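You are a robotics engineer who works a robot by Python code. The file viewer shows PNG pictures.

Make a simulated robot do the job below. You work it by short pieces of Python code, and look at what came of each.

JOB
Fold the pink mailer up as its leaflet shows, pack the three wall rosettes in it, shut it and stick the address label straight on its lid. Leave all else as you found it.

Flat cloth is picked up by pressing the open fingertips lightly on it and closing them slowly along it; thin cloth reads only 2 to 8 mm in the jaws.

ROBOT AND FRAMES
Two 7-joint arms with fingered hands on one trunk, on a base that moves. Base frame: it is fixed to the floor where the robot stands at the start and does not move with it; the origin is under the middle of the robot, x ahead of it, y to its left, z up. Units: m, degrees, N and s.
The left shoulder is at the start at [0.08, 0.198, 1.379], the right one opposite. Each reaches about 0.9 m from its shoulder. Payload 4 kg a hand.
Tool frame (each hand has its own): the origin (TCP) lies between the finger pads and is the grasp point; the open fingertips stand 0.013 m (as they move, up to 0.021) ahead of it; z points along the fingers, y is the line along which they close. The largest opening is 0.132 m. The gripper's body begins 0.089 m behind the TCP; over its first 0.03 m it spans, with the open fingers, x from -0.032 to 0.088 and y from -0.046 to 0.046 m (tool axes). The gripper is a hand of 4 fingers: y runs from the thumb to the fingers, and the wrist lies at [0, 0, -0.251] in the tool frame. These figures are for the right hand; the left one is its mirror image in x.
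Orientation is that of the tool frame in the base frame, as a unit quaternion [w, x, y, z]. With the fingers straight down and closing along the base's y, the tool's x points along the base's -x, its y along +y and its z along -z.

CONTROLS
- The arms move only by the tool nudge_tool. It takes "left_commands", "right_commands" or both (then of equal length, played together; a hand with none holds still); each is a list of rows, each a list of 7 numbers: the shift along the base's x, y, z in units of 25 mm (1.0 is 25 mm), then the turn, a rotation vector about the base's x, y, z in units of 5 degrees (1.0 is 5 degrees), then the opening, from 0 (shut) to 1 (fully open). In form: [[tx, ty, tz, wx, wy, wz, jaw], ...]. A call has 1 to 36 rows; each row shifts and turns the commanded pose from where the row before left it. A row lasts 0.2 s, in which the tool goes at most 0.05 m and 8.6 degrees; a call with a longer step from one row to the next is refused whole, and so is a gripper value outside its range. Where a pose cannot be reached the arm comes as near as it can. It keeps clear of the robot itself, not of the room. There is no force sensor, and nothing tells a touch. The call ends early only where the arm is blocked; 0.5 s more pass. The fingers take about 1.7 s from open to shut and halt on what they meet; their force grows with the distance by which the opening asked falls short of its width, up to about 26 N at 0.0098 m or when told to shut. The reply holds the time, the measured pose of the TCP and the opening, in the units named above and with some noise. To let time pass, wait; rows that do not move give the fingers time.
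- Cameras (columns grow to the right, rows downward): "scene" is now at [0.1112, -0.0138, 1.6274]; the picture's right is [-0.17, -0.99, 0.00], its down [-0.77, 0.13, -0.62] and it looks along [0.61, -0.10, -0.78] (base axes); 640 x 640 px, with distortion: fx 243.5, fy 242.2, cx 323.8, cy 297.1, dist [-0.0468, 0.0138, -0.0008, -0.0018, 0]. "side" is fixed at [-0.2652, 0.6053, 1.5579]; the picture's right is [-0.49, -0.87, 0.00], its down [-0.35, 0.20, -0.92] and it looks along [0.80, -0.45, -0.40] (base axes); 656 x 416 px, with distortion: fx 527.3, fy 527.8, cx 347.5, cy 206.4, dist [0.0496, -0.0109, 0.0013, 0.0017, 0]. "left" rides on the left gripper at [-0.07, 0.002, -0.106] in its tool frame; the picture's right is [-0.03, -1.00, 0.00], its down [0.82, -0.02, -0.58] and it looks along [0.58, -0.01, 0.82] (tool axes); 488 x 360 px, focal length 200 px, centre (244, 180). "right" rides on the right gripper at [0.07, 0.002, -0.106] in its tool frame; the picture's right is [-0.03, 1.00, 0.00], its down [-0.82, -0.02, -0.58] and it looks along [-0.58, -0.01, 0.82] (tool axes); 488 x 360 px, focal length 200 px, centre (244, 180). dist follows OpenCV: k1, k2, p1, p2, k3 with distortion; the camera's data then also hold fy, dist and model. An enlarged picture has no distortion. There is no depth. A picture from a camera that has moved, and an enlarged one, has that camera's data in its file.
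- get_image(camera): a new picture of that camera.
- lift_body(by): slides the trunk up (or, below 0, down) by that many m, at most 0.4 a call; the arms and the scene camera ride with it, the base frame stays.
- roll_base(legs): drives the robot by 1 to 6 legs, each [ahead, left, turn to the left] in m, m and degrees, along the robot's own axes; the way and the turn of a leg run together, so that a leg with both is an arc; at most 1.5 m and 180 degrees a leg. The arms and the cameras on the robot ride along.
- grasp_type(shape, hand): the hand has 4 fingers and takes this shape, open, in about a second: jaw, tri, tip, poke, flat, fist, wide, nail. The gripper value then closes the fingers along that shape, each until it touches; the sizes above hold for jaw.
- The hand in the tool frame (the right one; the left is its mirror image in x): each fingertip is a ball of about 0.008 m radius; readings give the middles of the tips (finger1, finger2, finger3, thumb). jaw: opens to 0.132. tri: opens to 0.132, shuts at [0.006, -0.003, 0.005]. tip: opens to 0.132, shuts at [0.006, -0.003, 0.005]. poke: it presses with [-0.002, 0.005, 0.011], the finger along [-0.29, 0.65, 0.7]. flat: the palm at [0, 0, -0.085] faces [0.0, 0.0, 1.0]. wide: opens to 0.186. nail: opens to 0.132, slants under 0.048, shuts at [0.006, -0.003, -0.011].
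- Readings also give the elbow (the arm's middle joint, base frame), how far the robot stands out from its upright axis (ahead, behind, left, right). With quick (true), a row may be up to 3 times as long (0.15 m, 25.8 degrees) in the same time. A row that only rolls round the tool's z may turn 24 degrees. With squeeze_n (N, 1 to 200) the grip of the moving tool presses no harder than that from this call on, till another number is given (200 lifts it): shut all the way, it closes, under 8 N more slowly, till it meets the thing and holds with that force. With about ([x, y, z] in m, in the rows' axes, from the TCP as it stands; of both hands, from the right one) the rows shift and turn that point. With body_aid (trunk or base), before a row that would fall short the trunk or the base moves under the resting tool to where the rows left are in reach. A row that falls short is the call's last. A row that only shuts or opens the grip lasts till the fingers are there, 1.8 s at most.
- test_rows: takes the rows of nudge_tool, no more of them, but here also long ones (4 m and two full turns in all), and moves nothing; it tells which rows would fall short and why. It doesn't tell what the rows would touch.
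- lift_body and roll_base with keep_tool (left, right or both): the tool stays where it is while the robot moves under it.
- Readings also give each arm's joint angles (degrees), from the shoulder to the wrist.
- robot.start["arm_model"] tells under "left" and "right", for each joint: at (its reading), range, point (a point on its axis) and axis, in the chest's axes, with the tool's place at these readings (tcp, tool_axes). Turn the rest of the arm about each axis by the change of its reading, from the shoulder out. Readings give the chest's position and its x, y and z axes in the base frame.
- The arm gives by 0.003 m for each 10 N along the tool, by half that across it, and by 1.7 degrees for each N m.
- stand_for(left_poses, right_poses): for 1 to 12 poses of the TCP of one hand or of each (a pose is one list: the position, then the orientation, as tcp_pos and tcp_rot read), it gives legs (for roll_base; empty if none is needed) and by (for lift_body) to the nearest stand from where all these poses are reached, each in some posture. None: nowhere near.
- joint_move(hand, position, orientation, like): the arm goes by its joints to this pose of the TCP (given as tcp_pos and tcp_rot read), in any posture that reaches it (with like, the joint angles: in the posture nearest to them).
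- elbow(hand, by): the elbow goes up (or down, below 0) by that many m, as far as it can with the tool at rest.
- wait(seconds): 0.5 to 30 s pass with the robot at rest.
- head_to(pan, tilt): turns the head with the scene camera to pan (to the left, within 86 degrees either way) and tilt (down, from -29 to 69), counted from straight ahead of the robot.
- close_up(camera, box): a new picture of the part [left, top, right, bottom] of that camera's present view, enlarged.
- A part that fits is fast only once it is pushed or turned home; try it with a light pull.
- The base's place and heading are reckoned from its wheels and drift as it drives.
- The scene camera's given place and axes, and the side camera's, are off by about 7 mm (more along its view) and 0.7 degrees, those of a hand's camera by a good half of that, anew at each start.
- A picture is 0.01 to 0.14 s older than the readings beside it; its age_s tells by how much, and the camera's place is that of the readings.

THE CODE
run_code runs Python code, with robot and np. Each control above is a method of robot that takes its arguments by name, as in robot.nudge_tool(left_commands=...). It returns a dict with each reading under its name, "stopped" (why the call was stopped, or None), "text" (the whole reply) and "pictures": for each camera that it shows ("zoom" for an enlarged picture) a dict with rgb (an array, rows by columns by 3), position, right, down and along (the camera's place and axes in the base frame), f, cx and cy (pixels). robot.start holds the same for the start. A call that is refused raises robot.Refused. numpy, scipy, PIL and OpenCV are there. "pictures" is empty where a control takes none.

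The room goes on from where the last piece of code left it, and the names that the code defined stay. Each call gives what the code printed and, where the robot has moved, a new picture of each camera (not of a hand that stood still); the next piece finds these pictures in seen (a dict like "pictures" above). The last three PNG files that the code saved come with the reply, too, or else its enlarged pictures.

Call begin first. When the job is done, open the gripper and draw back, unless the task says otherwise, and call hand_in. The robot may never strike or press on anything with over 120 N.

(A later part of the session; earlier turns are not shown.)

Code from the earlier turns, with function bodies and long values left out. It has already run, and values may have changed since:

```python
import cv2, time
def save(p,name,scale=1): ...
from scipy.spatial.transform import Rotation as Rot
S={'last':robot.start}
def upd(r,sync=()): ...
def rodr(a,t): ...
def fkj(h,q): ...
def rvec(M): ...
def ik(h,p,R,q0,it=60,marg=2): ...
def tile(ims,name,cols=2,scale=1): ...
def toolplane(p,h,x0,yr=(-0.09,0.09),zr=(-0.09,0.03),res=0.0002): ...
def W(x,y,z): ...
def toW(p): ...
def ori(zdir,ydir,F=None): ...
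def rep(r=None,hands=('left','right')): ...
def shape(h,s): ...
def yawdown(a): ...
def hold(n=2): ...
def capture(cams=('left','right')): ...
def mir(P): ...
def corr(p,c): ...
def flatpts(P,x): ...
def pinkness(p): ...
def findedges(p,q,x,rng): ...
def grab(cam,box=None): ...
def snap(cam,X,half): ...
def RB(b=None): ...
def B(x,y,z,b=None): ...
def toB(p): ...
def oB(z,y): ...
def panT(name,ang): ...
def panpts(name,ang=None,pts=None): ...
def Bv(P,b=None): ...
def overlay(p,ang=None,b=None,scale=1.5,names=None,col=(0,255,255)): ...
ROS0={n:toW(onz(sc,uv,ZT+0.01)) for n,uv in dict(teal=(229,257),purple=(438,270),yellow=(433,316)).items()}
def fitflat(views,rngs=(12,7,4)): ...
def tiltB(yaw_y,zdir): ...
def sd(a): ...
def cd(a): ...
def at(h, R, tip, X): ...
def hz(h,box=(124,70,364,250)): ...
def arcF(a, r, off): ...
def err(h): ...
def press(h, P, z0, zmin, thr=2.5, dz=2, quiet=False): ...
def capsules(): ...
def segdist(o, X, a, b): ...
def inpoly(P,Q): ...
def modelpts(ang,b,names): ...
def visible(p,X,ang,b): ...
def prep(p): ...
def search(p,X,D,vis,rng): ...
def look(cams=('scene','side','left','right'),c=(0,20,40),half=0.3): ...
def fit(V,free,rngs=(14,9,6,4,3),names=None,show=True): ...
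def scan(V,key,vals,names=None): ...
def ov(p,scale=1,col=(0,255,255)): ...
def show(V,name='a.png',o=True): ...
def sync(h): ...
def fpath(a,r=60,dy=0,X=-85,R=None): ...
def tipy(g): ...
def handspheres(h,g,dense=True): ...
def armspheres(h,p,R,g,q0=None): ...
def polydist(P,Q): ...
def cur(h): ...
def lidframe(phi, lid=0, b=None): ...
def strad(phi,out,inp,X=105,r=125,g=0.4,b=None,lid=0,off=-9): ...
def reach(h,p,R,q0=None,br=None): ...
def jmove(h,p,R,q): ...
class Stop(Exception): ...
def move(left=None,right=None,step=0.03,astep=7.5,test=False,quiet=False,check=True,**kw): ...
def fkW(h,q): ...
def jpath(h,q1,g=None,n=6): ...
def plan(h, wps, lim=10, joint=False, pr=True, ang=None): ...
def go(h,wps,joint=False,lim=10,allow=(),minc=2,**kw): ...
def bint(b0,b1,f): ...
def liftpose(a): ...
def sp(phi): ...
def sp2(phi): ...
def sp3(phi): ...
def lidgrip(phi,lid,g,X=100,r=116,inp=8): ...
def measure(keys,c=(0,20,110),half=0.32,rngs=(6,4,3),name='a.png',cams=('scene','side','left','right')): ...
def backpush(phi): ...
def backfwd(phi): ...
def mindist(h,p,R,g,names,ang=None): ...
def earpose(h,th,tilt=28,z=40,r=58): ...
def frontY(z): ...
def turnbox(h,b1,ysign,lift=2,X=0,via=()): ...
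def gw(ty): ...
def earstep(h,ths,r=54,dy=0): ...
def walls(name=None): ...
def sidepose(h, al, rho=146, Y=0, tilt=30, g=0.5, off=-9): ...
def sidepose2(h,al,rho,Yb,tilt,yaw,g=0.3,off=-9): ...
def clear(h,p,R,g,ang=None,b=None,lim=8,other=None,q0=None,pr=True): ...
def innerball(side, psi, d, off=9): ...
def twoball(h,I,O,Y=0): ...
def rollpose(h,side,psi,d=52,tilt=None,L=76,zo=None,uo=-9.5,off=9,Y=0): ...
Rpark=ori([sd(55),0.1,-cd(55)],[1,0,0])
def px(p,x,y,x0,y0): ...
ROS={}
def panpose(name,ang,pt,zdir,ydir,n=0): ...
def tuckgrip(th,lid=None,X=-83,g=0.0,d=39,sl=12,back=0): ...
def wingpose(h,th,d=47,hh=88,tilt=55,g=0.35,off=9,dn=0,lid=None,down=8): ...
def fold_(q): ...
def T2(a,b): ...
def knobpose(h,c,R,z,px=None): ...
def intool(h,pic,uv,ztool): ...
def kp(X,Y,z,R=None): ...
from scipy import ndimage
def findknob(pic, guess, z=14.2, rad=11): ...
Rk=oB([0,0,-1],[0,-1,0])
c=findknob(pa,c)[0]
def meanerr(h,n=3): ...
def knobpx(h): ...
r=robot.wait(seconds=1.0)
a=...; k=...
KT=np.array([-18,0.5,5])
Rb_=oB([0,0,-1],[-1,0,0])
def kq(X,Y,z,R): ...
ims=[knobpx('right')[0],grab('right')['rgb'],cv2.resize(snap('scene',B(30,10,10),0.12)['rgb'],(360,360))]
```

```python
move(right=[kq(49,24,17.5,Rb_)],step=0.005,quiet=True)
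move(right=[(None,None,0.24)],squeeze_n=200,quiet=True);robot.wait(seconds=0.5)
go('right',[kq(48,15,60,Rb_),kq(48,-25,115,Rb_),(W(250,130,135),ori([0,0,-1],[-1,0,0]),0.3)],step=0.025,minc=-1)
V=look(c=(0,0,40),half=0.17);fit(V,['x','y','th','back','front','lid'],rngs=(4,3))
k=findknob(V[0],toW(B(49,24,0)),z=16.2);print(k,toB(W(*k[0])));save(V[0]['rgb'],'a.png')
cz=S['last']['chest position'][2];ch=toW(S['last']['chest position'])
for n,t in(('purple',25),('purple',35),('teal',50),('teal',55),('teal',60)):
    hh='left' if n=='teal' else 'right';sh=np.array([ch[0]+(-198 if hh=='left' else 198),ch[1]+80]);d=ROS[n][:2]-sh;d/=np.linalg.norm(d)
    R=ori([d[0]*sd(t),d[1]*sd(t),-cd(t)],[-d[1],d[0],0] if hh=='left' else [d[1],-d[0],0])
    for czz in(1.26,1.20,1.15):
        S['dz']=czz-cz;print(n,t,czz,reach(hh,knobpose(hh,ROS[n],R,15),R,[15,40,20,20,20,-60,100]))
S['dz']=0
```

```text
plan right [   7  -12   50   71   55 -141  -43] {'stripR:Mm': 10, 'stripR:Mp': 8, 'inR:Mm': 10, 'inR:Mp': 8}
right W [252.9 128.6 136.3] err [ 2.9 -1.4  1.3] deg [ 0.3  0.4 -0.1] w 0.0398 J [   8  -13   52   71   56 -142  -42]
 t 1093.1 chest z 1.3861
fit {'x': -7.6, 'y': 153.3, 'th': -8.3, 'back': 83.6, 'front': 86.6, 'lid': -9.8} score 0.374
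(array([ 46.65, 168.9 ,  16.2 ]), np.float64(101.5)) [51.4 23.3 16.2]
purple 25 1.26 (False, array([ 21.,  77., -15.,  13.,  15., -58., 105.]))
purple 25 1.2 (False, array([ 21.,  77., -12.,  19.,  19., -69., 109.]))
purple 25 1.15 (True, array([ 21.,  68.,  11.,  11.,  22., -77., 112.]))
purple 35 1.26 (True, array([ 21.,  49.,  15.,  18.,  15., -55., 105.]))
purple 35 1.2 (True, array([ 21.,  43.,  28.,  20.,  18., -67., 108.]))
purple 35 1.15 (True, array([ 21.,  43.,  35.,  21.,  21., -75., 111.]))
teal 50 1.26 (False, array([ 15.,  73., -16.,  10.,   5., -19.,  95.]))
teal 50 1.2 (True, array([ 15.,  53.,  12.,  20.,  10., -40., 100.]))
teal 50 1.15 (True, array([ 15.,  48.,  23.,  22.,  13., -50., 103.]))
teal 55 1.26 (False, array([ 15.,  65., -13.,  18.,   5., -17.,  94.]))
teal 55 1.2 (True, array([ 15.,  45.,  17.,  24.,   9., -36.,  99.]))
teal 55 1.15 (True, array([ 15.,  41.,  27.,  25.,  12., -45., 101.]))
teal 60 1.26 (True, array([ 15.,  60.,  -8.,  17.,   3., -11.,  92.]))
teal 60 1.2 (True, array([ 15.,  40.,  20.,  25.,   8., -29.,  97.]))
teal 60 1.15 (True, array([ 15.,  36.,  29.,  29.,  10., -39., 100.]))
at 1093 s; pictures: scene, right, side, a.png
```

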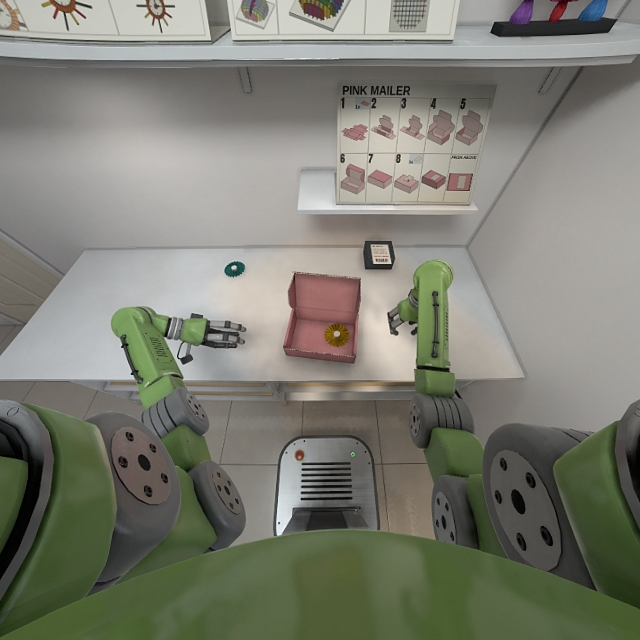

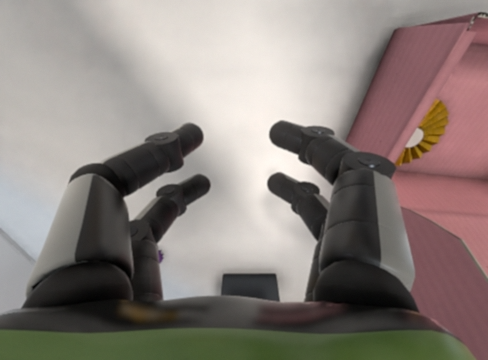

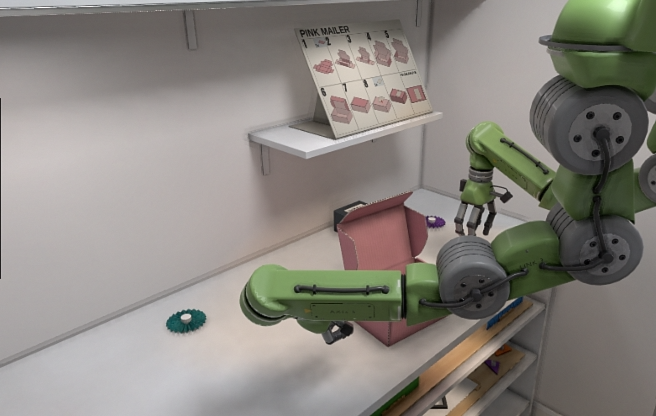

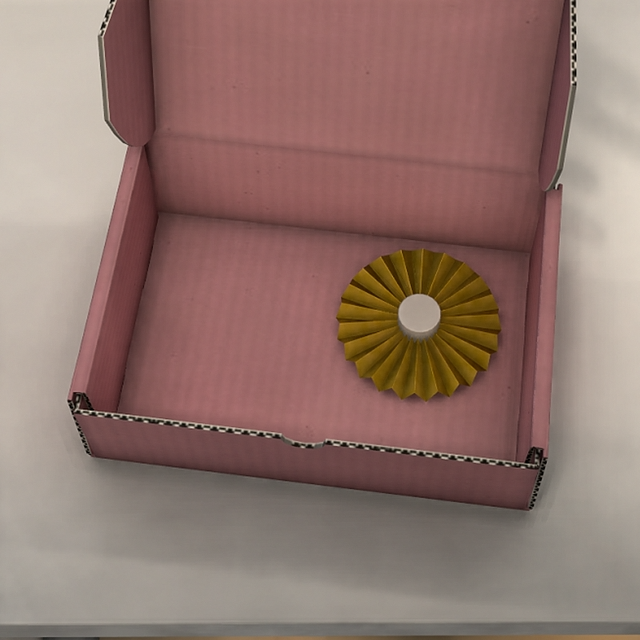

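```python
def farR(n,t):
    hh='left' if n=='teal' else 'right';sh=np.array([2.5+(-198 if hh=='left' else 198),-263]);d=ROS[n][:2]-sh;d/=np.linalg.norm(d)
    return ori([d[0]*sd(t),d[1]*sd(t),-cd(t)],[-d[1],d[0],0] if hh=='left' else [d[1],-d[0],0]),d
Rp,dp=farR('purple',35);Rt,dt=farR('teal',55)
wr=[(W(340,170,130),ori([0,0.15,-1],[-1,1,0]),0.3),(W(370,220,120),ori([0.1,0.35,-1],[0.3,1,0]),0.3),(W(405,290,110),Rp,0.3)]
wl=[(W(-300,170,140),ori([0.4,0.45,-0.8],[1,0.6,0]),0.3),(W(-320,240,130),ori([0.1,0.6,-0.75],[0,1,0.8]),0.3),(W(-335,290,120),ori([-0.1,0.7,-0.7],[-1,0.3,0.3]),0.3),(W(-345,320,110),Rt,0.3)]
for k in range(1,4):plan('right',wr[:k])
for k in range(1,5):plan('left',wl[:k])
```

```text
plan right [  19   -6   48   67   47 -125  -20] {}
plan right [  20   -5   45   64   33 -102   28] {}
plan right [ 20   0  41  55  19 -73 112] {}
plan left [  33  -19   56   66   71 -110  -56] {}
plan left [ 24 -20  55  64  44 -79  -6] {}
plan left [ 17 -17  55  55  23 -57  64] {}
plan left [ 15 -13  49  50   9 -37 100] {}
at 1093 s; pictures: none, as the robot has not moved
```

```python
go('right',wr,step=0.03);go('left',wl,step=0.03)
cz=S['last']['chest position'][2];S['dz']=1.19-cz
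for hh in('left','right'): print(reach(hh,*cur(hh)[:2]))
S['dz']=0
r=robot.lift_body(by=-0.10,keep_tool='both');print(r['stopped']);upd(r);rep();print(toW(r['left_elbow']),toW(r['right_elbow']))
```

```text
right W [406.7 288.8 111.1] err [ 1.7 -1.2  1.1] deg [-0.2  0.1 -0.3] w 0.0398 J [ 20  -1  44  54  20 -73 112]
 t 1099.4 chest z 1.3831
left W [-345.3  317.8  108. ] err [-0.3 -2.2 -2. ] deg [-0.2  0.6  0.1] w 0.0401 J [ 15 -14  51  48   8 -35  99]
 t 1106.2 chest z 1.3893
(True, array([ 15., -20.,  76.,  58.,  19., -68., 109.]))
(True, array([  20.,   -0.,   66.,   56.,   32., -105.,  124.]))
None
left W [-345.9  318.4  108.9] err [-0.9 -1.6 -1.1] deg [-0.2  0.1 -0.1] w 0.0401 J [ 15 -17  58  59  14 -52 104]
right W [406.9 288.9 111.1] err [ 1.9 -1.1  1.1] deg [-0.3 -0.  -0.1] w 0.0398 J [ 20  -1  50  61  25 -89 117]
 t 1109.4 chest z 1.3044
[-216.4 -178.2  236. ] [ 249.6 -129.2  249.8]
at 1109 s; pictures: scene, right, left, side
```

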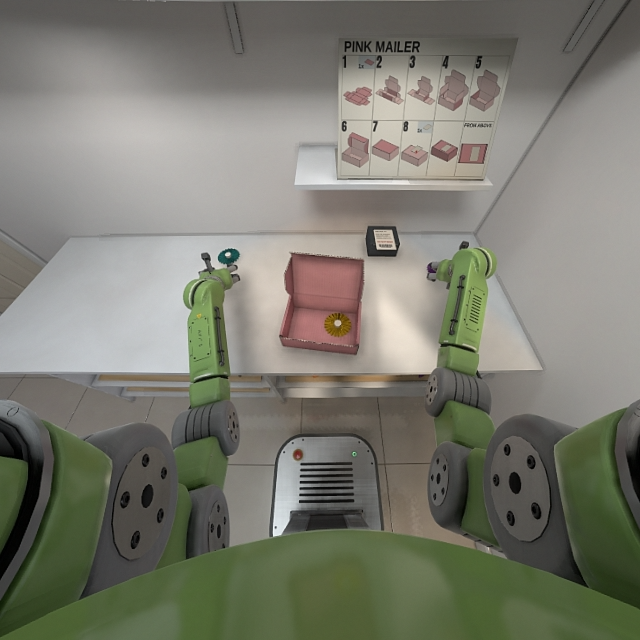

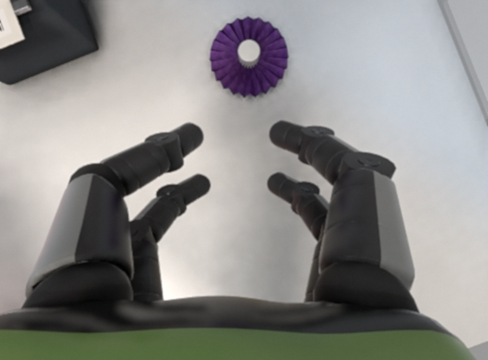

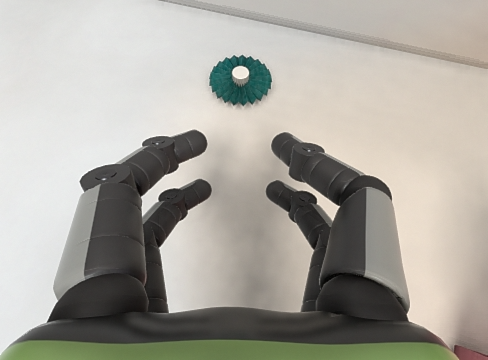

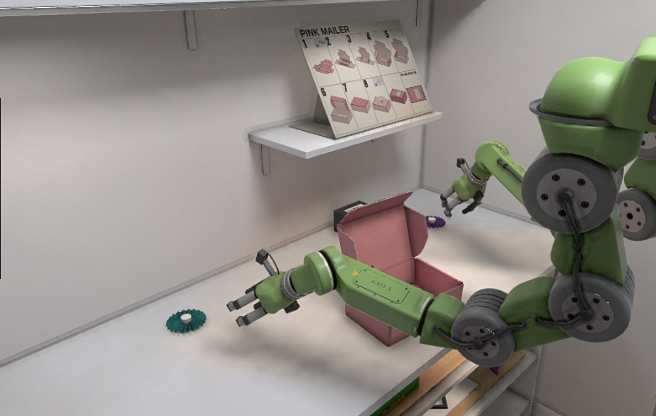

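```python
r=robot.lift_body(by=-0.11,keep_tool='both');print(r['stopped']);upd(r,['left','right']);rep();print(toW(r['left_elbow']),toW(r['right_elbow']))
for n,hh in(('purple','right'),('teal','left')):
    k=findknob(snap(hh,W(*ROS[n]),0.07),ROS[n]);print(n,k);ROS[n]=k[0];ROS0[n]=np.array([2000,2000,10.])
go('right',[(knobpose('right',ROS['purple'],Rp,45),Rp,0.3)],step=0.025)
go('left',[(knobpose('left',ROS['teal'],Rt,45),Rt,0.3)],step=0.025)
for n,hh in(('purple','right'),('teal','left')):
    k=findknob(snap(hh,W(*ROS[n]),0.05),ROS[n]);print(n,k,err(hh));ROS[n]=k[0]
```

```text
None
left W [-346.1  318.5  108.7] err [0. 0. 0.] deg [0. 0. 0.] w 0.0401 J [ 15 -17  61  66  18 -66 108]
right W [407.8 287.6 110.5] err [0. 0. 0.] deg [0. 0. 0.] w 0.0398 J [  20    2   53   65   31 -102  123]
 t 1113.3 chest z 1.2328
[-217.6 -171.8  179.4] [ 257.6 -113.6  199.2]
purple (array([464.4, 407.1,  14.2]), np.float64(111.4))
teal (array([-395.35,  501.45,   14.2 ]), np.float64(139.9))
right W [468.9 417.7  59.9] err [ 0.2 -0.5  0.5] deg [-0.2  0.   0. ] w 0.0398 J [ 21  43  22  32  20 -72 110]
 t 1115.2 chest z 1.2336
left W [-396.2  507.    63.2] err [ 0.8 -0.5  0.6] deg [-0.2  0.1  0. ] w 0.0401 J [ 15  45  18  21   9 -34  98]
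 t 1118.2 chest z 1.2346
purple (array([467.15, 409.6 ,  14.2 ]), np.float64(138.5)) [ 0.4 -0.2  0.2]
teal (array([-395.1 ,  503.45,   14.2 ]), np.float64(117.6)) [ 0.8 -0.5  0.6]
at 1118 s; pictures: scene, right, left, side, 1722_zoom.png, 1728_zoom.png, 1730_zoom.png
```

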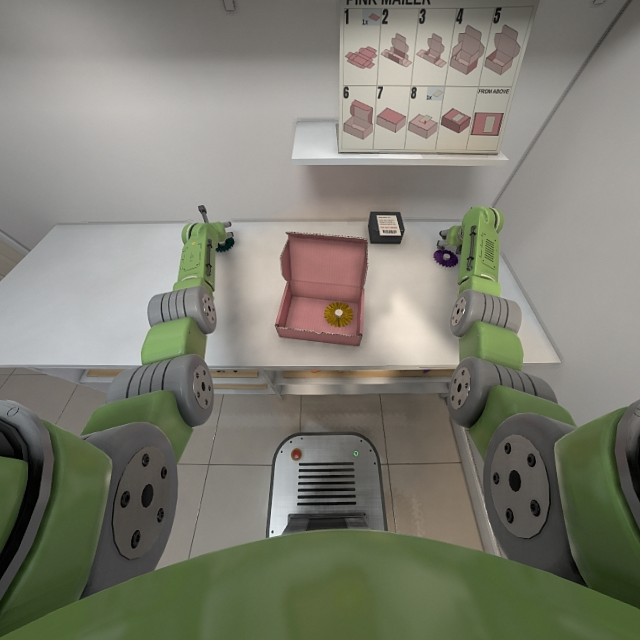

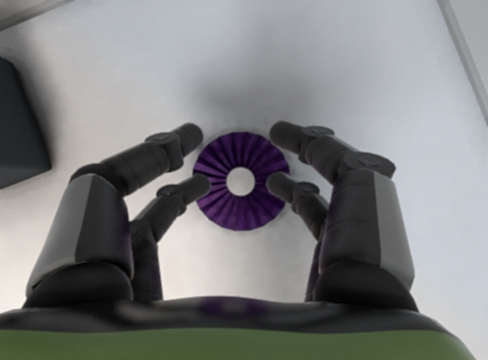

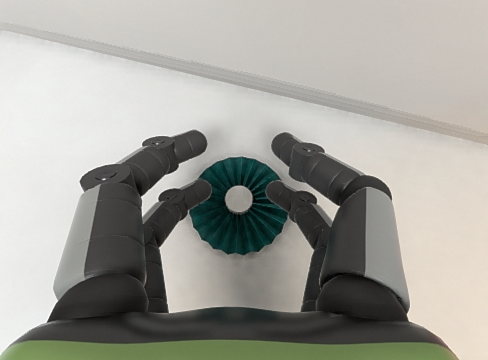

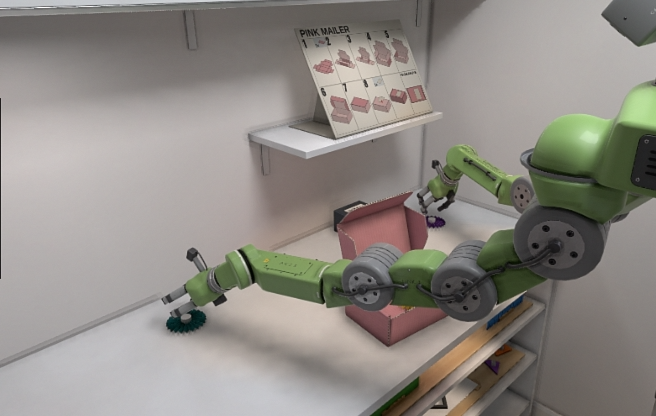

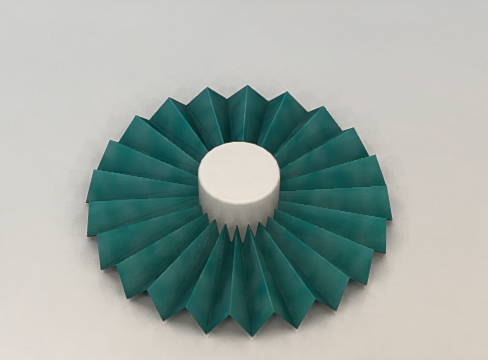

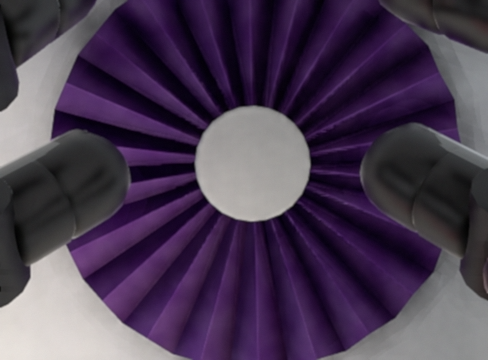

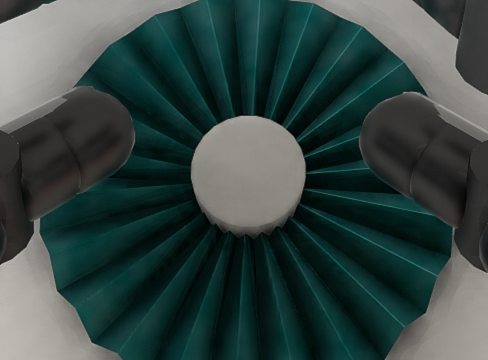

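```python
for n,hh,R in(('purple','right',Rp),('teal','left',Rt)):
    move(**{hh:[(knobpose(hh,ROS[n],R,22),R,0.27)]},step=0.01,quiet=True);e0=err(hh)[2];print(hh,err(hh))
    for z in(18.5,17,15.5,14,12.5):
        move(**{hh:[(knobpose(hh,ROS[n],R,z),None,None)]},quiet=True,step=0.005);print(z,err(hh))
        if err(hh)[2]>e0+1.6 and z<17:break
    r=move(**{hh:[(None,None,0.0)]},squeeze_n=2.5,quiet=True);S['last']=robot.wait(seconds=1.0);print(S['last'][hh+'_fingertips'])
save(np.hstack([grab('right',[174,130,314,233])['rgb'],grab('left',[174,130,314,233])['rgb']]),'a.png')
```

```text
right [-0.2 -0.5  1. ]
18.5 [0.6 2.4 0.5]
17 [-1.5  0.  -0.5]
15.5 [-1.1 -0.2  0.6]
14 [ 0.3 -0.8  4.2]
[[0.0177, 0.0086, 0.005], [-0.0177, 0.0177, 0.0053], [-0.0181, -0.0173, 0.0047], [0.0182, -0.0031, 0.0049]]
left [ 1.2 -0.9  0.7]
18.5 [ 1.2 -1.2 -1. ]
17 [ 0.1 -1.5  0.2]
15.5 [1.6 0.1 1. ]
14 [1.3 0.7 2.3]
12.5 [1.4 1.3 4.1]
[[-0.0176, 0.0075, 0.005], [0.0183, 0.0198, 0.0047], [0.018, -0.0164, 0.0063], [-0.0184, -0.0052, 0.0052]]
at 1132 s; pictures: scene, right, left, side, a.png
```

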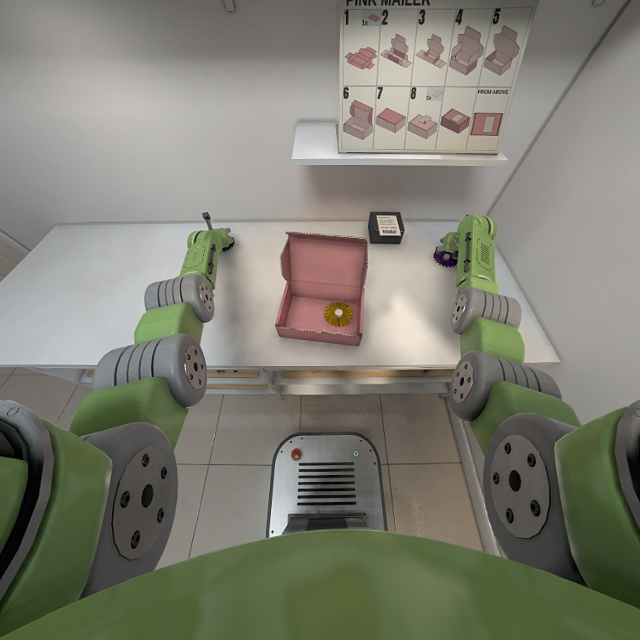

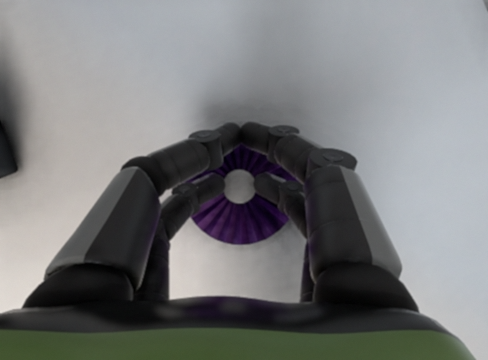

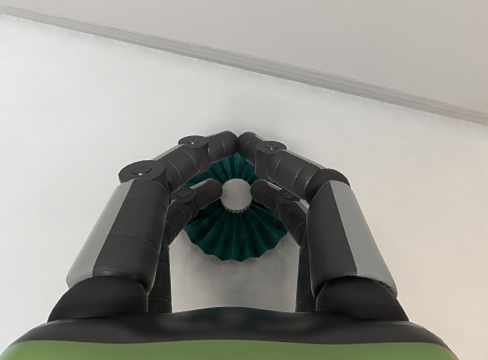

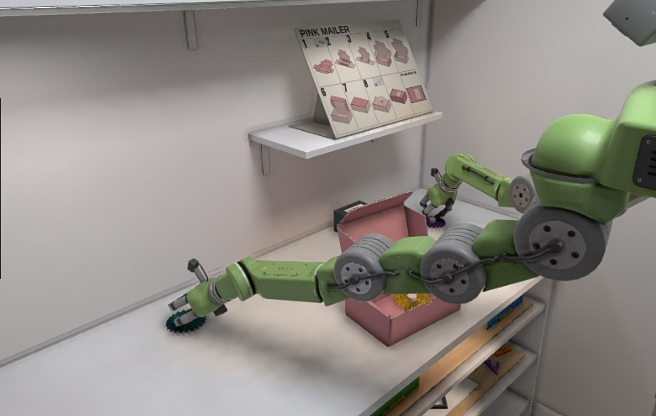

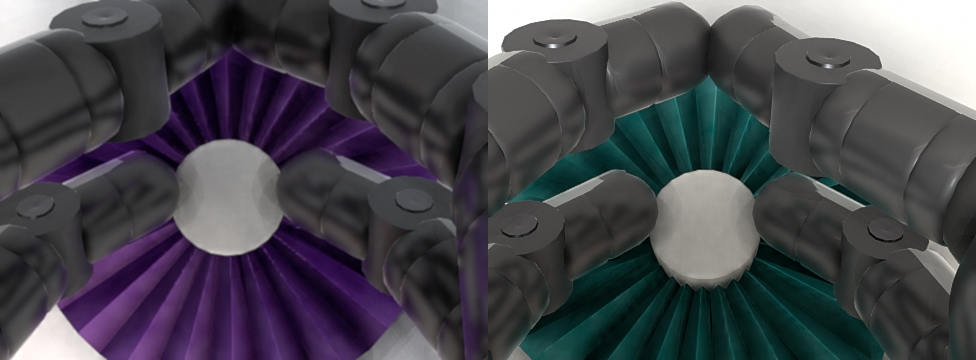

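```python
go('right',[(knobpose('right',ROS['purple'],Rp,21),Rp,None),(knobpose('right',(400,270),Rp,21),Rp,None)],step=0.012,minc=-5)
go('left',[(knobpose('left',ROS['teal'],Rt,21),Rt,None),(knobpose('left',(-345,330),Rt,21),Rt,None)],step=0.012,minc=-5)
save(np.hstack([grab('right',[174,130,314,233])['rgb'],grab('left',[174,130,314,233])['rgb']]),'a.png')
```

```text
plan right [ 20  -3  49  63  25 -88 117] {'TABLE:Ptip': 9, 'TABLE:Mtip': 9}
right W [403.7 280.6  35.6] err [-0.6 -0.5  0.2] deg [ 0.  -0.  -0.1] w 0.0007 J [ 20  -3  49  64  26 -89 117]
 t 1136.4 chest z 1.2346
plan left [ 14 -15  63  48  12 -48 103] {'TABLE:Ptip': 9, 'TABLE:Mtip': 9}
left W [-347.4  337.6   39. ] err [-0.8  1.6  0.4] deg [-0.2  0.1 -0.1] w 0.005 J [ 14 -13  57  55  13 -51 104]
 t 1140.9 chest z 1.232
at 1141 s; pictures: scene, right, left, side, a.png
```

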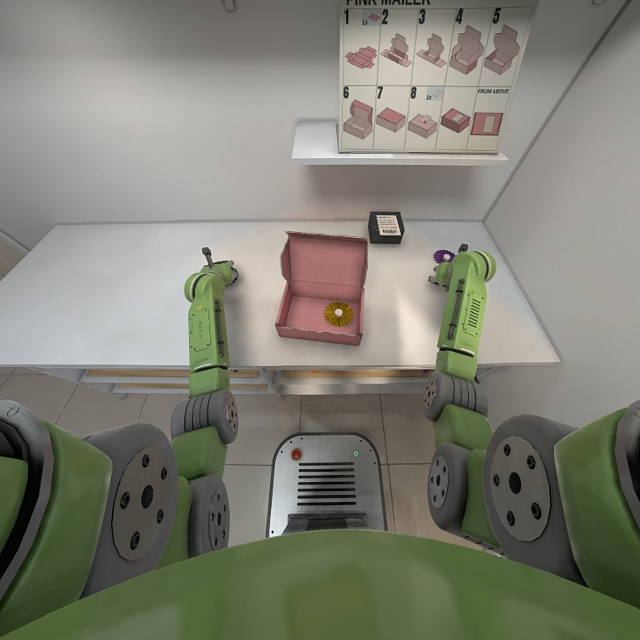

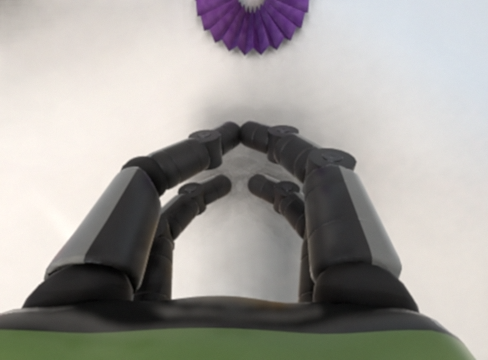

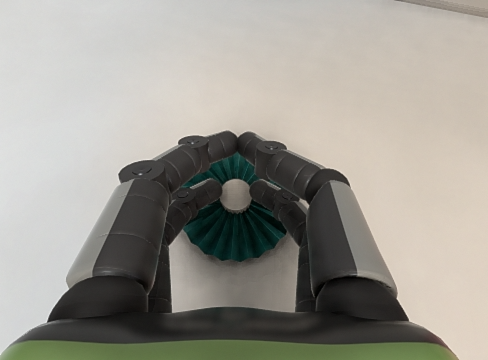

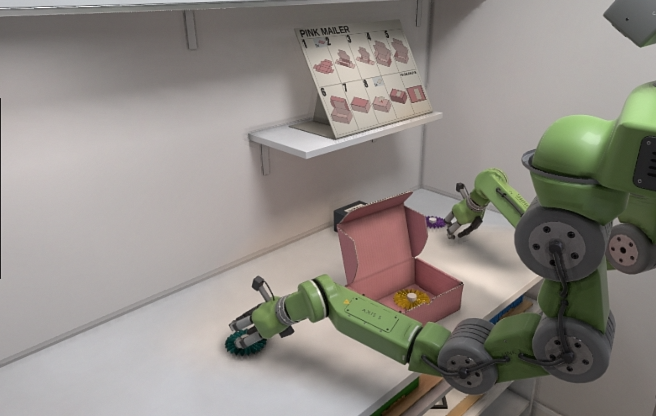

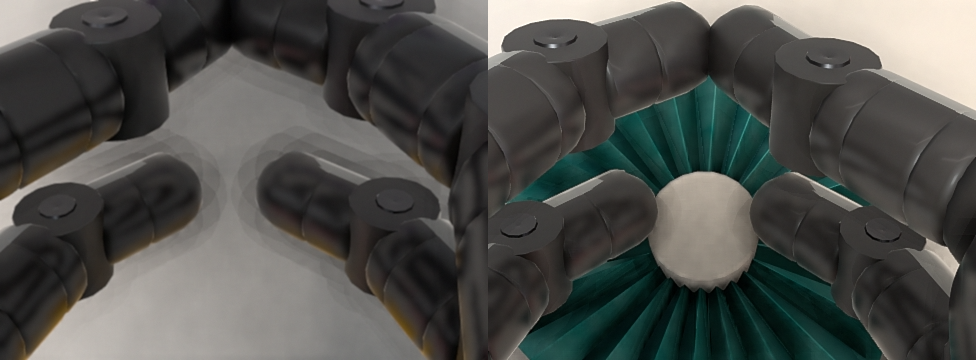

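```python
Rp,dp=farR('purple',57)
move(right=[(cur('right')[0]+[0,0,0.03],None,0.3)],squeeze_n=200,quiet=True)
go('right',[(knobpose('right',ROS['purple']-[8,20,0],Rp,50),Rp,0.3)],step=0.025,quiet=True)
k=findknob(snap('right',W(*ROS['purple']),0.05),ROS['purple']);print(k);ROS['purple']=k[0]
def pinchknob(hh,c,R,zs=(18.5,17,15.5,14,12.5),z0=0,sq=2.5):
    move(**{hh:[(knobpose(hh,c,R,z0+34),R,0.27),(knobpose(hh,c,R,z0+22),R,0.27)]},step=0.01,quiet=True)
    k=findknob(snap(hh,W(*c),0.04),c,z=c[2])[0];e=err(hh);c2=k-[e[0]*0.5,e[1]*0.5,0];print('knob',k,'err',e)
    for z in zs:
        move(**{hh:[(knobpose(hh,c2,R,z0+z),None,None)]},quiet=True,step=0.005);print(z,err(hh),end=' ')
        if err(hh)[2]>1.6 and z<16:break
    move(**{hh:[(None,None,0.0)]},squeeze_n=sq,quiet=True);S['last']=robot.wait(seconds=1.0);print(S['last'][hh+'_fingertips'])
    return c2
c2=pinchknob('right',ROS['purple'],Rp)
a=grab('right',[174,130,314,233])['rgb']
go('right',[(knobpose('right',c2,Rp,19),Rp,None),(knobpose('right',(420,310),Rp,19),Rp,None)],step=0.012,minc=-5)
save(np.hstack([a,grab('right',[174,130,314,233])['rgb']]),'a.png')
```

```text
(array([466.9 , 405.85,  14.2 ]), np.float64(101.2))
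knob [466.4  405.85  14.2 ] err [0.1 0.1 0.5]
18.5 [0.4 0.7 0.7] 17 [-0.9  0.1  0.3] 15.5 [0.  0.7 1.1] 14 [0.4 0.8 2.4] [[0.0171, 0.0083, 0.0053], [-0.0185, 0.0147, 0.0047], [-0.018, -0.0211, 0.0051], [0.0175, -0.0057, 0.0057]]
plan right [ 20  -5  37  71  13 -54 106] {'TABLE:Ptip': 9, 'TABLE:Mtip': 9}
right W [421.  315.5  38.8] err [-1.1  0.3  2. ] deg [0.1 0.2 0. ] w 0.0044 J [ 20  -6  38  71  13 -54 106]
 t 1154.0 chest z 1.232
at 1154 s; pictures: scene, right, side, a.png
```

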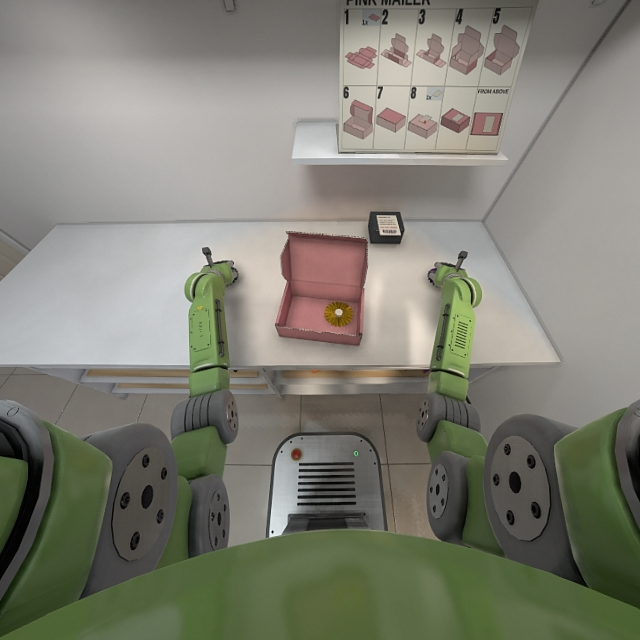

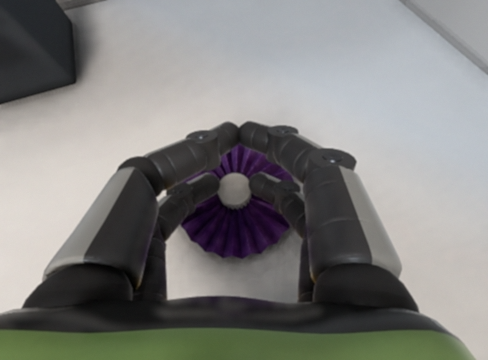

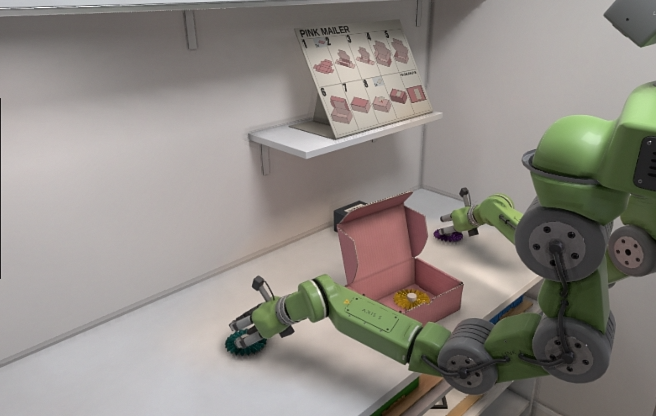

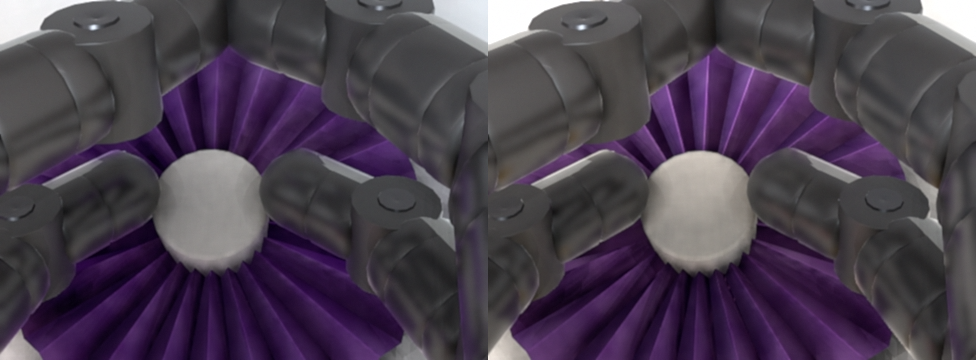

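```python
r=robot.lift_body(by=0.17,keep_tool='both');print(r['stopped']);upd(r,['left','right']);rep()
Rp2=Rot.from_rotvec([0,0,np.radians(45)])*Rp;Rt2=Rot.from_rotvec([0,0,np.radians(-45)])*Rt
go('right',[(knobpose('right',(290,180),Rp2,19),Rp2,None),(knobpose('right',(290,180),Rp2,16),Rp2,None)],step=0.012,astep=4,minc=-5)
go('left',[(knobpose('left',(-250,170),Rt2,19),Rt2,None),(knobpose('left',(-250,170),Rt2,16),Rt2,None)],step=0.012,astep=4,minc=-5)
save(np.hstack([grab('right',[174,130,314,233])['rgb'],grab('left',[174,130,314,233])['rgb']]),'a.png')
move(left=[(None,None,0.3)],right=[(None,None,0.3)],squeeze_n=200,quiet=True)
move(left=[(cur('left')[0]+[0,0,0.05],None,None)],right=[(cur('right')[0]+[0,0,0.05],None,None)],quiet=True,step=0.02)
```

```text
None
left W [-346.3  337.3   38.7] err [0. 0. 0.] deg [0. 0. 0.] w 0.005 J [ 14  -5  46  36   6 -26  98]
right W [421.1 315.9  36.9] err [0. 0. 0.] deg [0. 0. 0.] w 0.0045 J [ 20  -1  31  50   5 -27  99]
 t 1159.4 chest z 1.3559
plan right [ 33 -20  32  72  74 -69  33] {'TABLE:Ptip': 8, 'TABLE:Mtip': 8}
right W [290.2 183.   34.8] err [ 2.5 -2.1  1. ] deg [ 0.1 -0.1 -0.1] w 0.0045 J [ 34 -20  31  74  75 -70  33]
 t 1163.1 chest z 1.3565
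plan left [ 31 -29  49  61  75 -72  29] {'TABLE:Ptip': 8, 'TABLE:Mtip': 8}
left W [-245.9  175.3   34.9] err [ 0.9 -0.1  1.3] deg [-0.1  0.  -0. ] w 0.005 J [ 31 -29  48  62  75 -72  30]
 t 1167.0 chest z 1.3562
at 1169 s; pictures: scene, right, left, side, a.png
```

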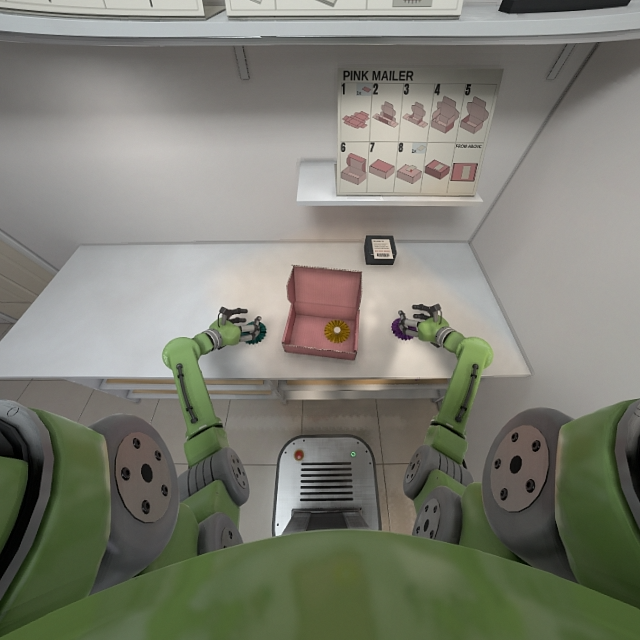

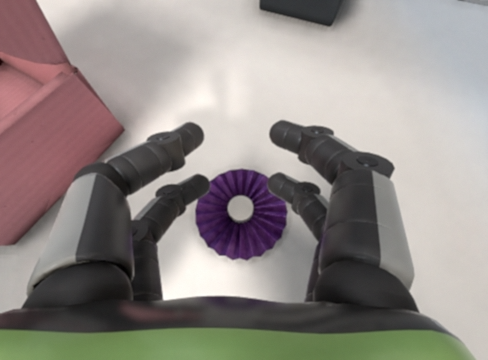

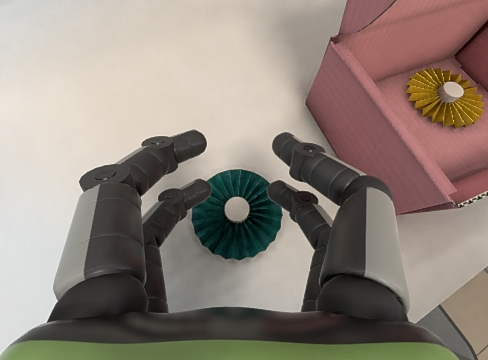

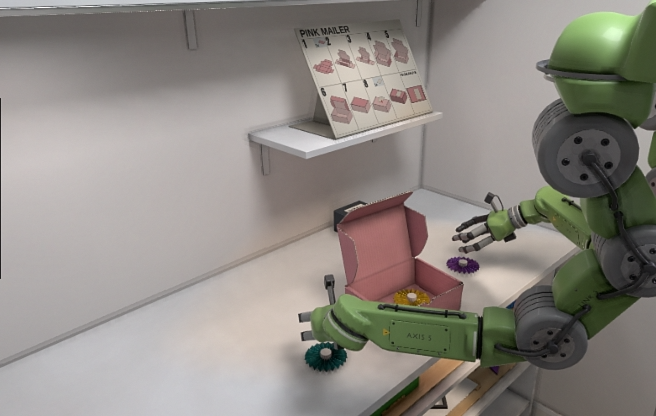

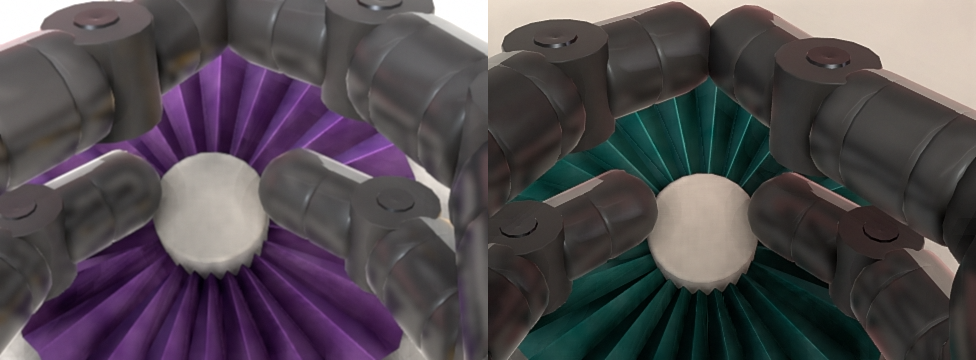

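```python
for n,hh,g_ in(('purple','right',(290,180)),('teal','left',(-250,170))):
    k=findknob(snap(hh,W(*g_,10),0.06),g_);print(n,k);ROS[n]=k[0]
Rvl=oB([0,0,-1],[1,0,0]);c=ROS['teal']
go('left',[(W(-255,165,90),ori([0.25,0.1,-1],[0,1,0]),0.3),(knobpose('left',c,Rvl,70),Rvl,0.3)],step=0.025,quiet=True)
c2=pinchknob('left',c,Rvl)
KTL=np.array([18,0.0,5])
def kl(X,Y,z,R=Rvl): return at('left',R,KTL,B(X,Y,z)),R,None
ims=[knobpx('left')[0]]
go('left',[(knobpose('left',c2,Rvl,22),Rvl,None),kl(-270,-40,22),kl(-183,-25,22)],step=0.012,minc=-5)
robot.wait(seconds=3);ims.append(knobpx('left')[0]);print(S['last']['left_fingertips']);ims.append(grab('left')['rgb'])
save(np.hstack(ims),'a.png')
```

```text
purple (array([291.5 , 176.75,  14.2 ]), np.float64(110.2))
teal (array([-252.75,  169.25,   14.2 ]), np.float64(109.2))
knob [-253.   169.5   14.2] err [-1.   1.2 -0.6]
18.5 [ 0.   0.2 -0.7] 17 [ 0.3  0.7 -1.5] 15.5 [ 0.2  0.9 -0.2] 14 [0.5 0.9 1.1] 12.5 [-0.8 -0.1  3.6] [[-0.018, 0.0076, 0.0049], [0.0183, 0.0191, 0.0046], [0.0179, -0.0171, 0.0037], [-0.0172, -0.0064, 0.0056]]
plan left [   0  -10   43   67   43 -124  -55] {'TABLE:Ptip': 9, 'TABLE:Mtip': 9}
left W [-196.1  137.7   27.8] err [-1.2  0.6  0.8] deg [ 0.   0.2 -0. ] w 0.004 J [   0  -10   43   66   43 -123  -56]
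 t 1183.0 chest z 1.3517
[[-0.018, 0.0076, 0.0049], [0.0183, 0.0191, 0.0046], [0.0178, -0.0157, 0.0057], [-0.0175, -0.0042, 0.0045]]
at 1186 s; pictures: scene, left, side, a.png
```

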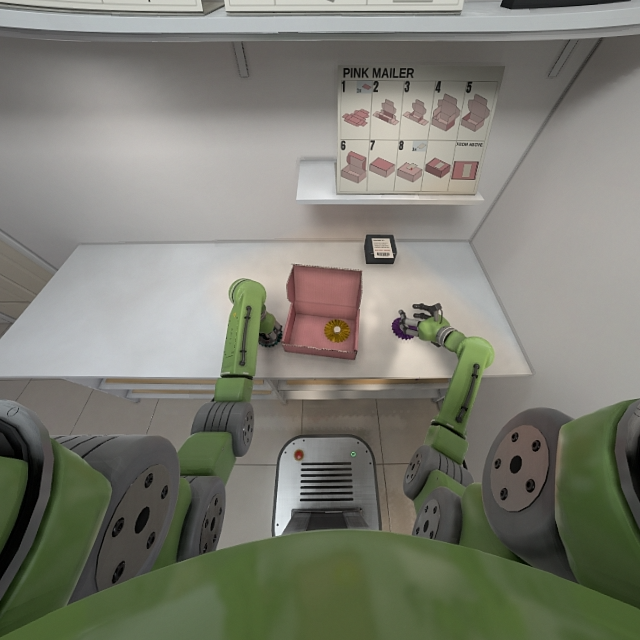

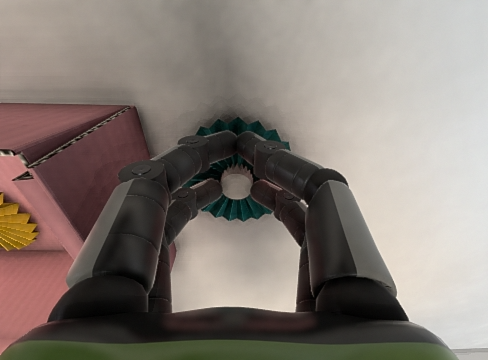

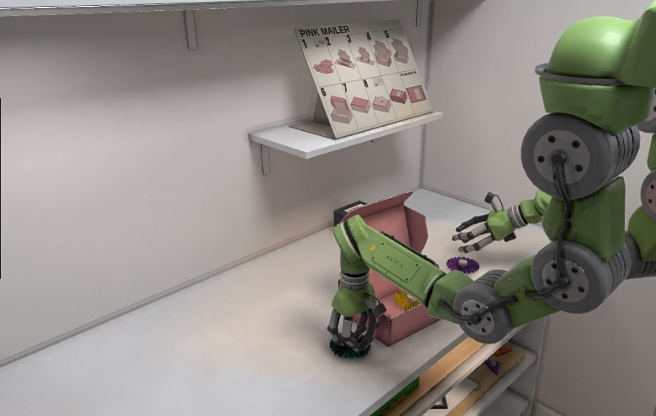

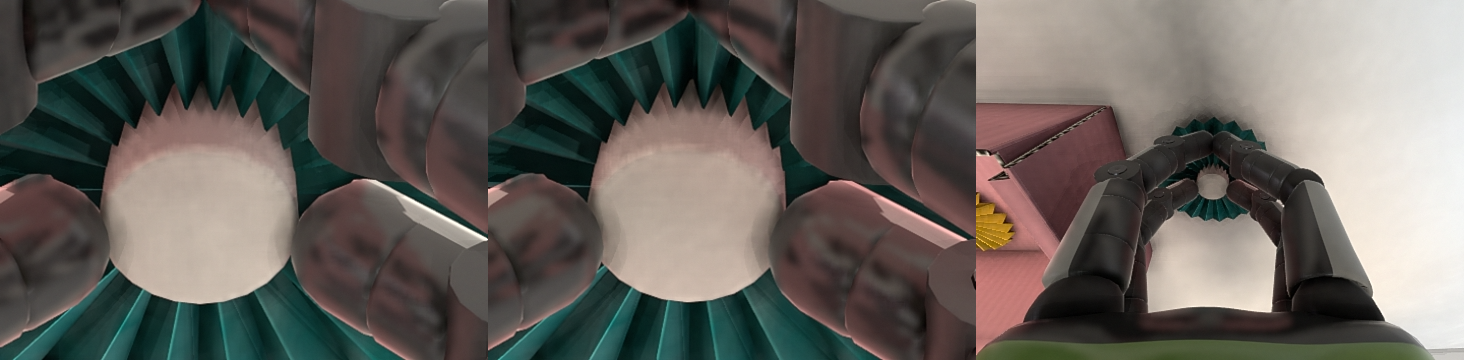

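```python
KTL=np.array([18,1.5,5])
go('left',[kl(-182,-25,102),kl(-52,-22,102),kl(-49,0,70),kl(-48,23,30)],step=0.012)
ims=[knobpx('left')[0],grab('left')['rgb']];ft=S['last']['left_fingertips'];print(ft)
if ft[1][1]-ft[2][1]>0.03:
    move(left=[kl(-48,24,17.5)],step=0.005,quiet=True)
    move(left=[(None,None,0.24)],squeeze_n=200,quiet=True);robot.wait(seconds=0.5)
    go('left',[kl(-47,15,60),kl(-47,-25,115),(B(-170,-50,135),oB([sd(20),0,-cd(20)],[1,0,0]),0.3),(W(-260,110,150),Rpark,0.3)],step=0.025,minc=-1)
    V=look(c=(0,0,40),half=0.17);fit(V,['x','y','th','back','front','lid'],rngs=(4,3))
    for g_ in(-49,51): k=findknob(V[0],toW(B(g_,24,0)),z=16.2);print(k,toB(W(*k[0])))
    ims.append(cv2.resize(V[0]['rgb'],(360,360)))
save(np.hstack(ims),'a.png')
```

```text
left W [-56.2 166.4  34.7] err [-0.3  1.1 -0.3] deg [-0.1  0.1 -0. ] w 0.0039 J [ -18    0   44   54   41 -120  -39]
 t 1191.6 chest z 1.3484
[[-0.018, 0.0076, 0.0049], [0.0183, 0.0191, 0.0046], [0.0178, -0.0157, 0.0057], [-0.0175, -0.0042, 0.0045]]
plan left [  38   -9   68   32  118 -155  -54] {'stripL:Mm': 8, 'stripL:Mp': 7, 'inL:Mm': 8, 'inL:Mp': 7}
left W [-261.3  110.7  148.3] err [-1.3  0.7 -1.7] deg [-0.1 -0.   0.2] w 0.0397 J [  38   -9   68   32  117 -155  -54]
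 t 1198.0 chest z 1.348
fit {'x': -7.8, 'y': 153.5, 'th': -8.3, 'back': 83.4, 'front': 86.2, 'lid': -9.2} score 0.4
(array([-53.4 , 184.05,  16.2 ]), np.float64(110.4)) [-49.5  23.6  16.2]
(array([ 44.6 , 168.75,  16.2 ]), np.float64(109.0)) [49.7 22.6 16.2]
at 1198 s; pictures: scene, left, side, a.png
```

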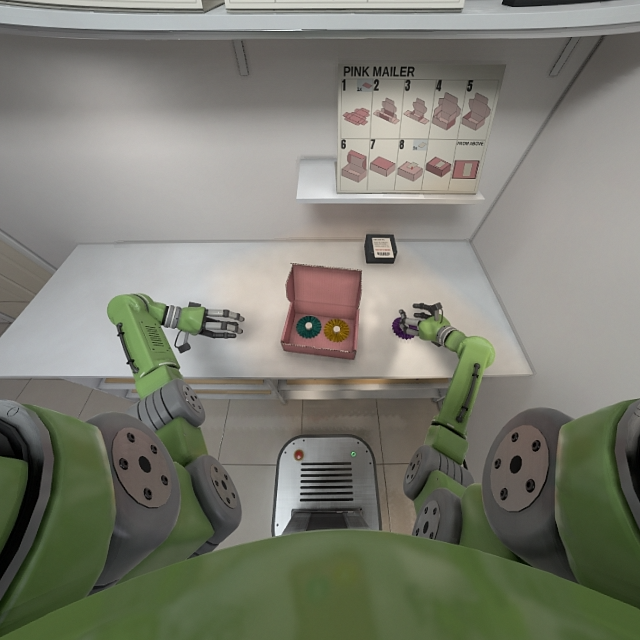

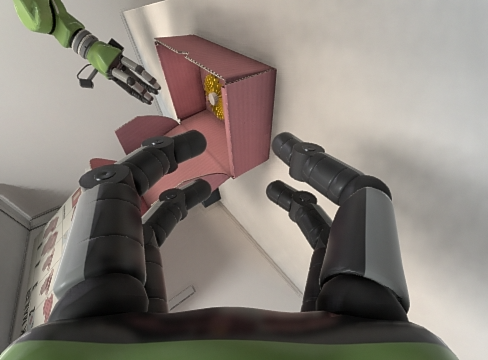

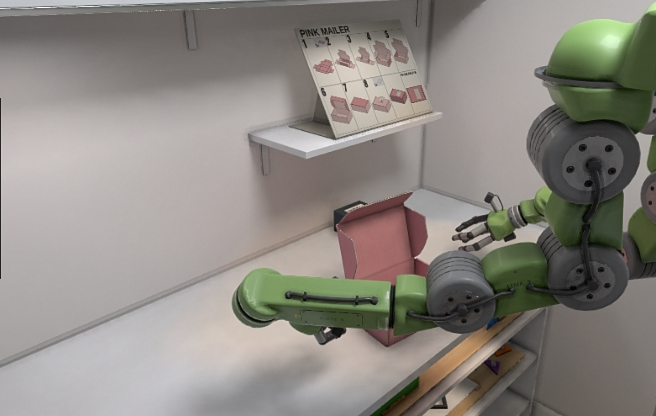

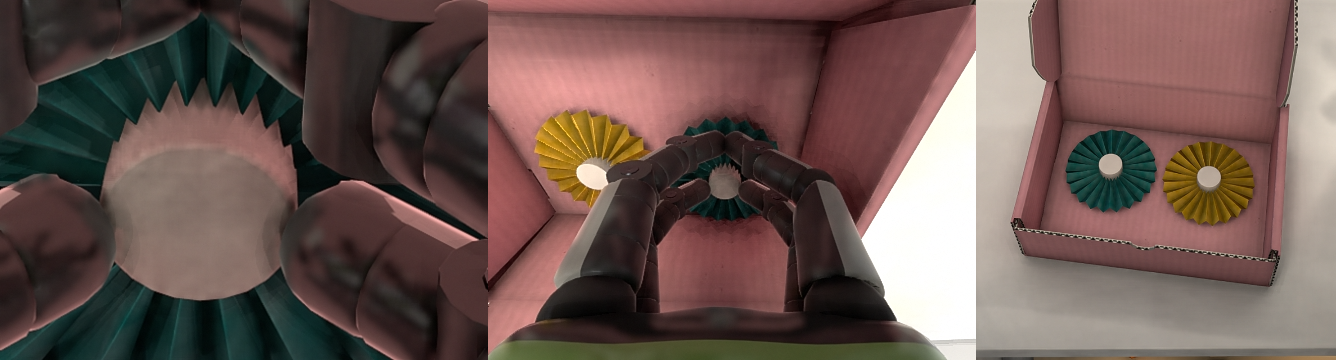

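```python
Rb_=oB([0,0,-1],[-1,0,0]);c=ROS['purple']
go('right',[(W(295,175,90),ori([-0.25,0.1,-1],[0,1,0]),0.3),(knobpose('right',c,Rb_,70),Rb_,0.3)],step=0.025,quiet=True)
c2=pinchknob('right',c,Rb_)
ft=S['last']['right_fingertips'];KT=np.array([-18,(ft[1][1]+ft[2][1])*500,5]);print(KT)
ims=[knobpx('right')[0]]
go('right',[(knobpose('right',c2,Rb_,22),Rb_,None),kq(270,-10,22,Rb_),kq(183,-20,22,Rb_)],step=0.012,minc=-5)
robot.wait(seconds=3);ims.append(knobpx('right')[0]);print(S['last']['right_fingertips']);ims.append(grab('right')['rgb'])
save(np.hstack(ims),'a.png')
```

```text
knob [289.75 175.75  14.2 ] err [ 1.3 -2.4  0.9]
18.5 [ 0.1 -0.8  0.5] 17 [ 1.1 -1.1  2. ] 15.5 [ 0.4 -1.8  1.5] 14 [ 0.9 -1.4  2.4] [[0.0184, 0.0082, 0.0053], [-0.0175, 0.0183, 0.005], [-0.0188, -0.0207, 0.0052], [0.0181, -0.0058, 0.005]]
[-18.   -1.2   5. ]
right W [167.1  88.6  28.3] err [ 0.5 -1.2  1.3] deg [-0.2 -0.2  0.2] w 0.0047 J [  -6  -16   38   81   46 -129  -30]
 t 1212.4 chest z 1.353
[[0.0174, 0.0069, 0.0053], [-0.018, 0.0171, 0.0048], [-0.0183, -0.0188, 0.0055], [0.0181, -0.0058, 0.005]]
at 1215 s; pictures: scene, right, side, a.png
```

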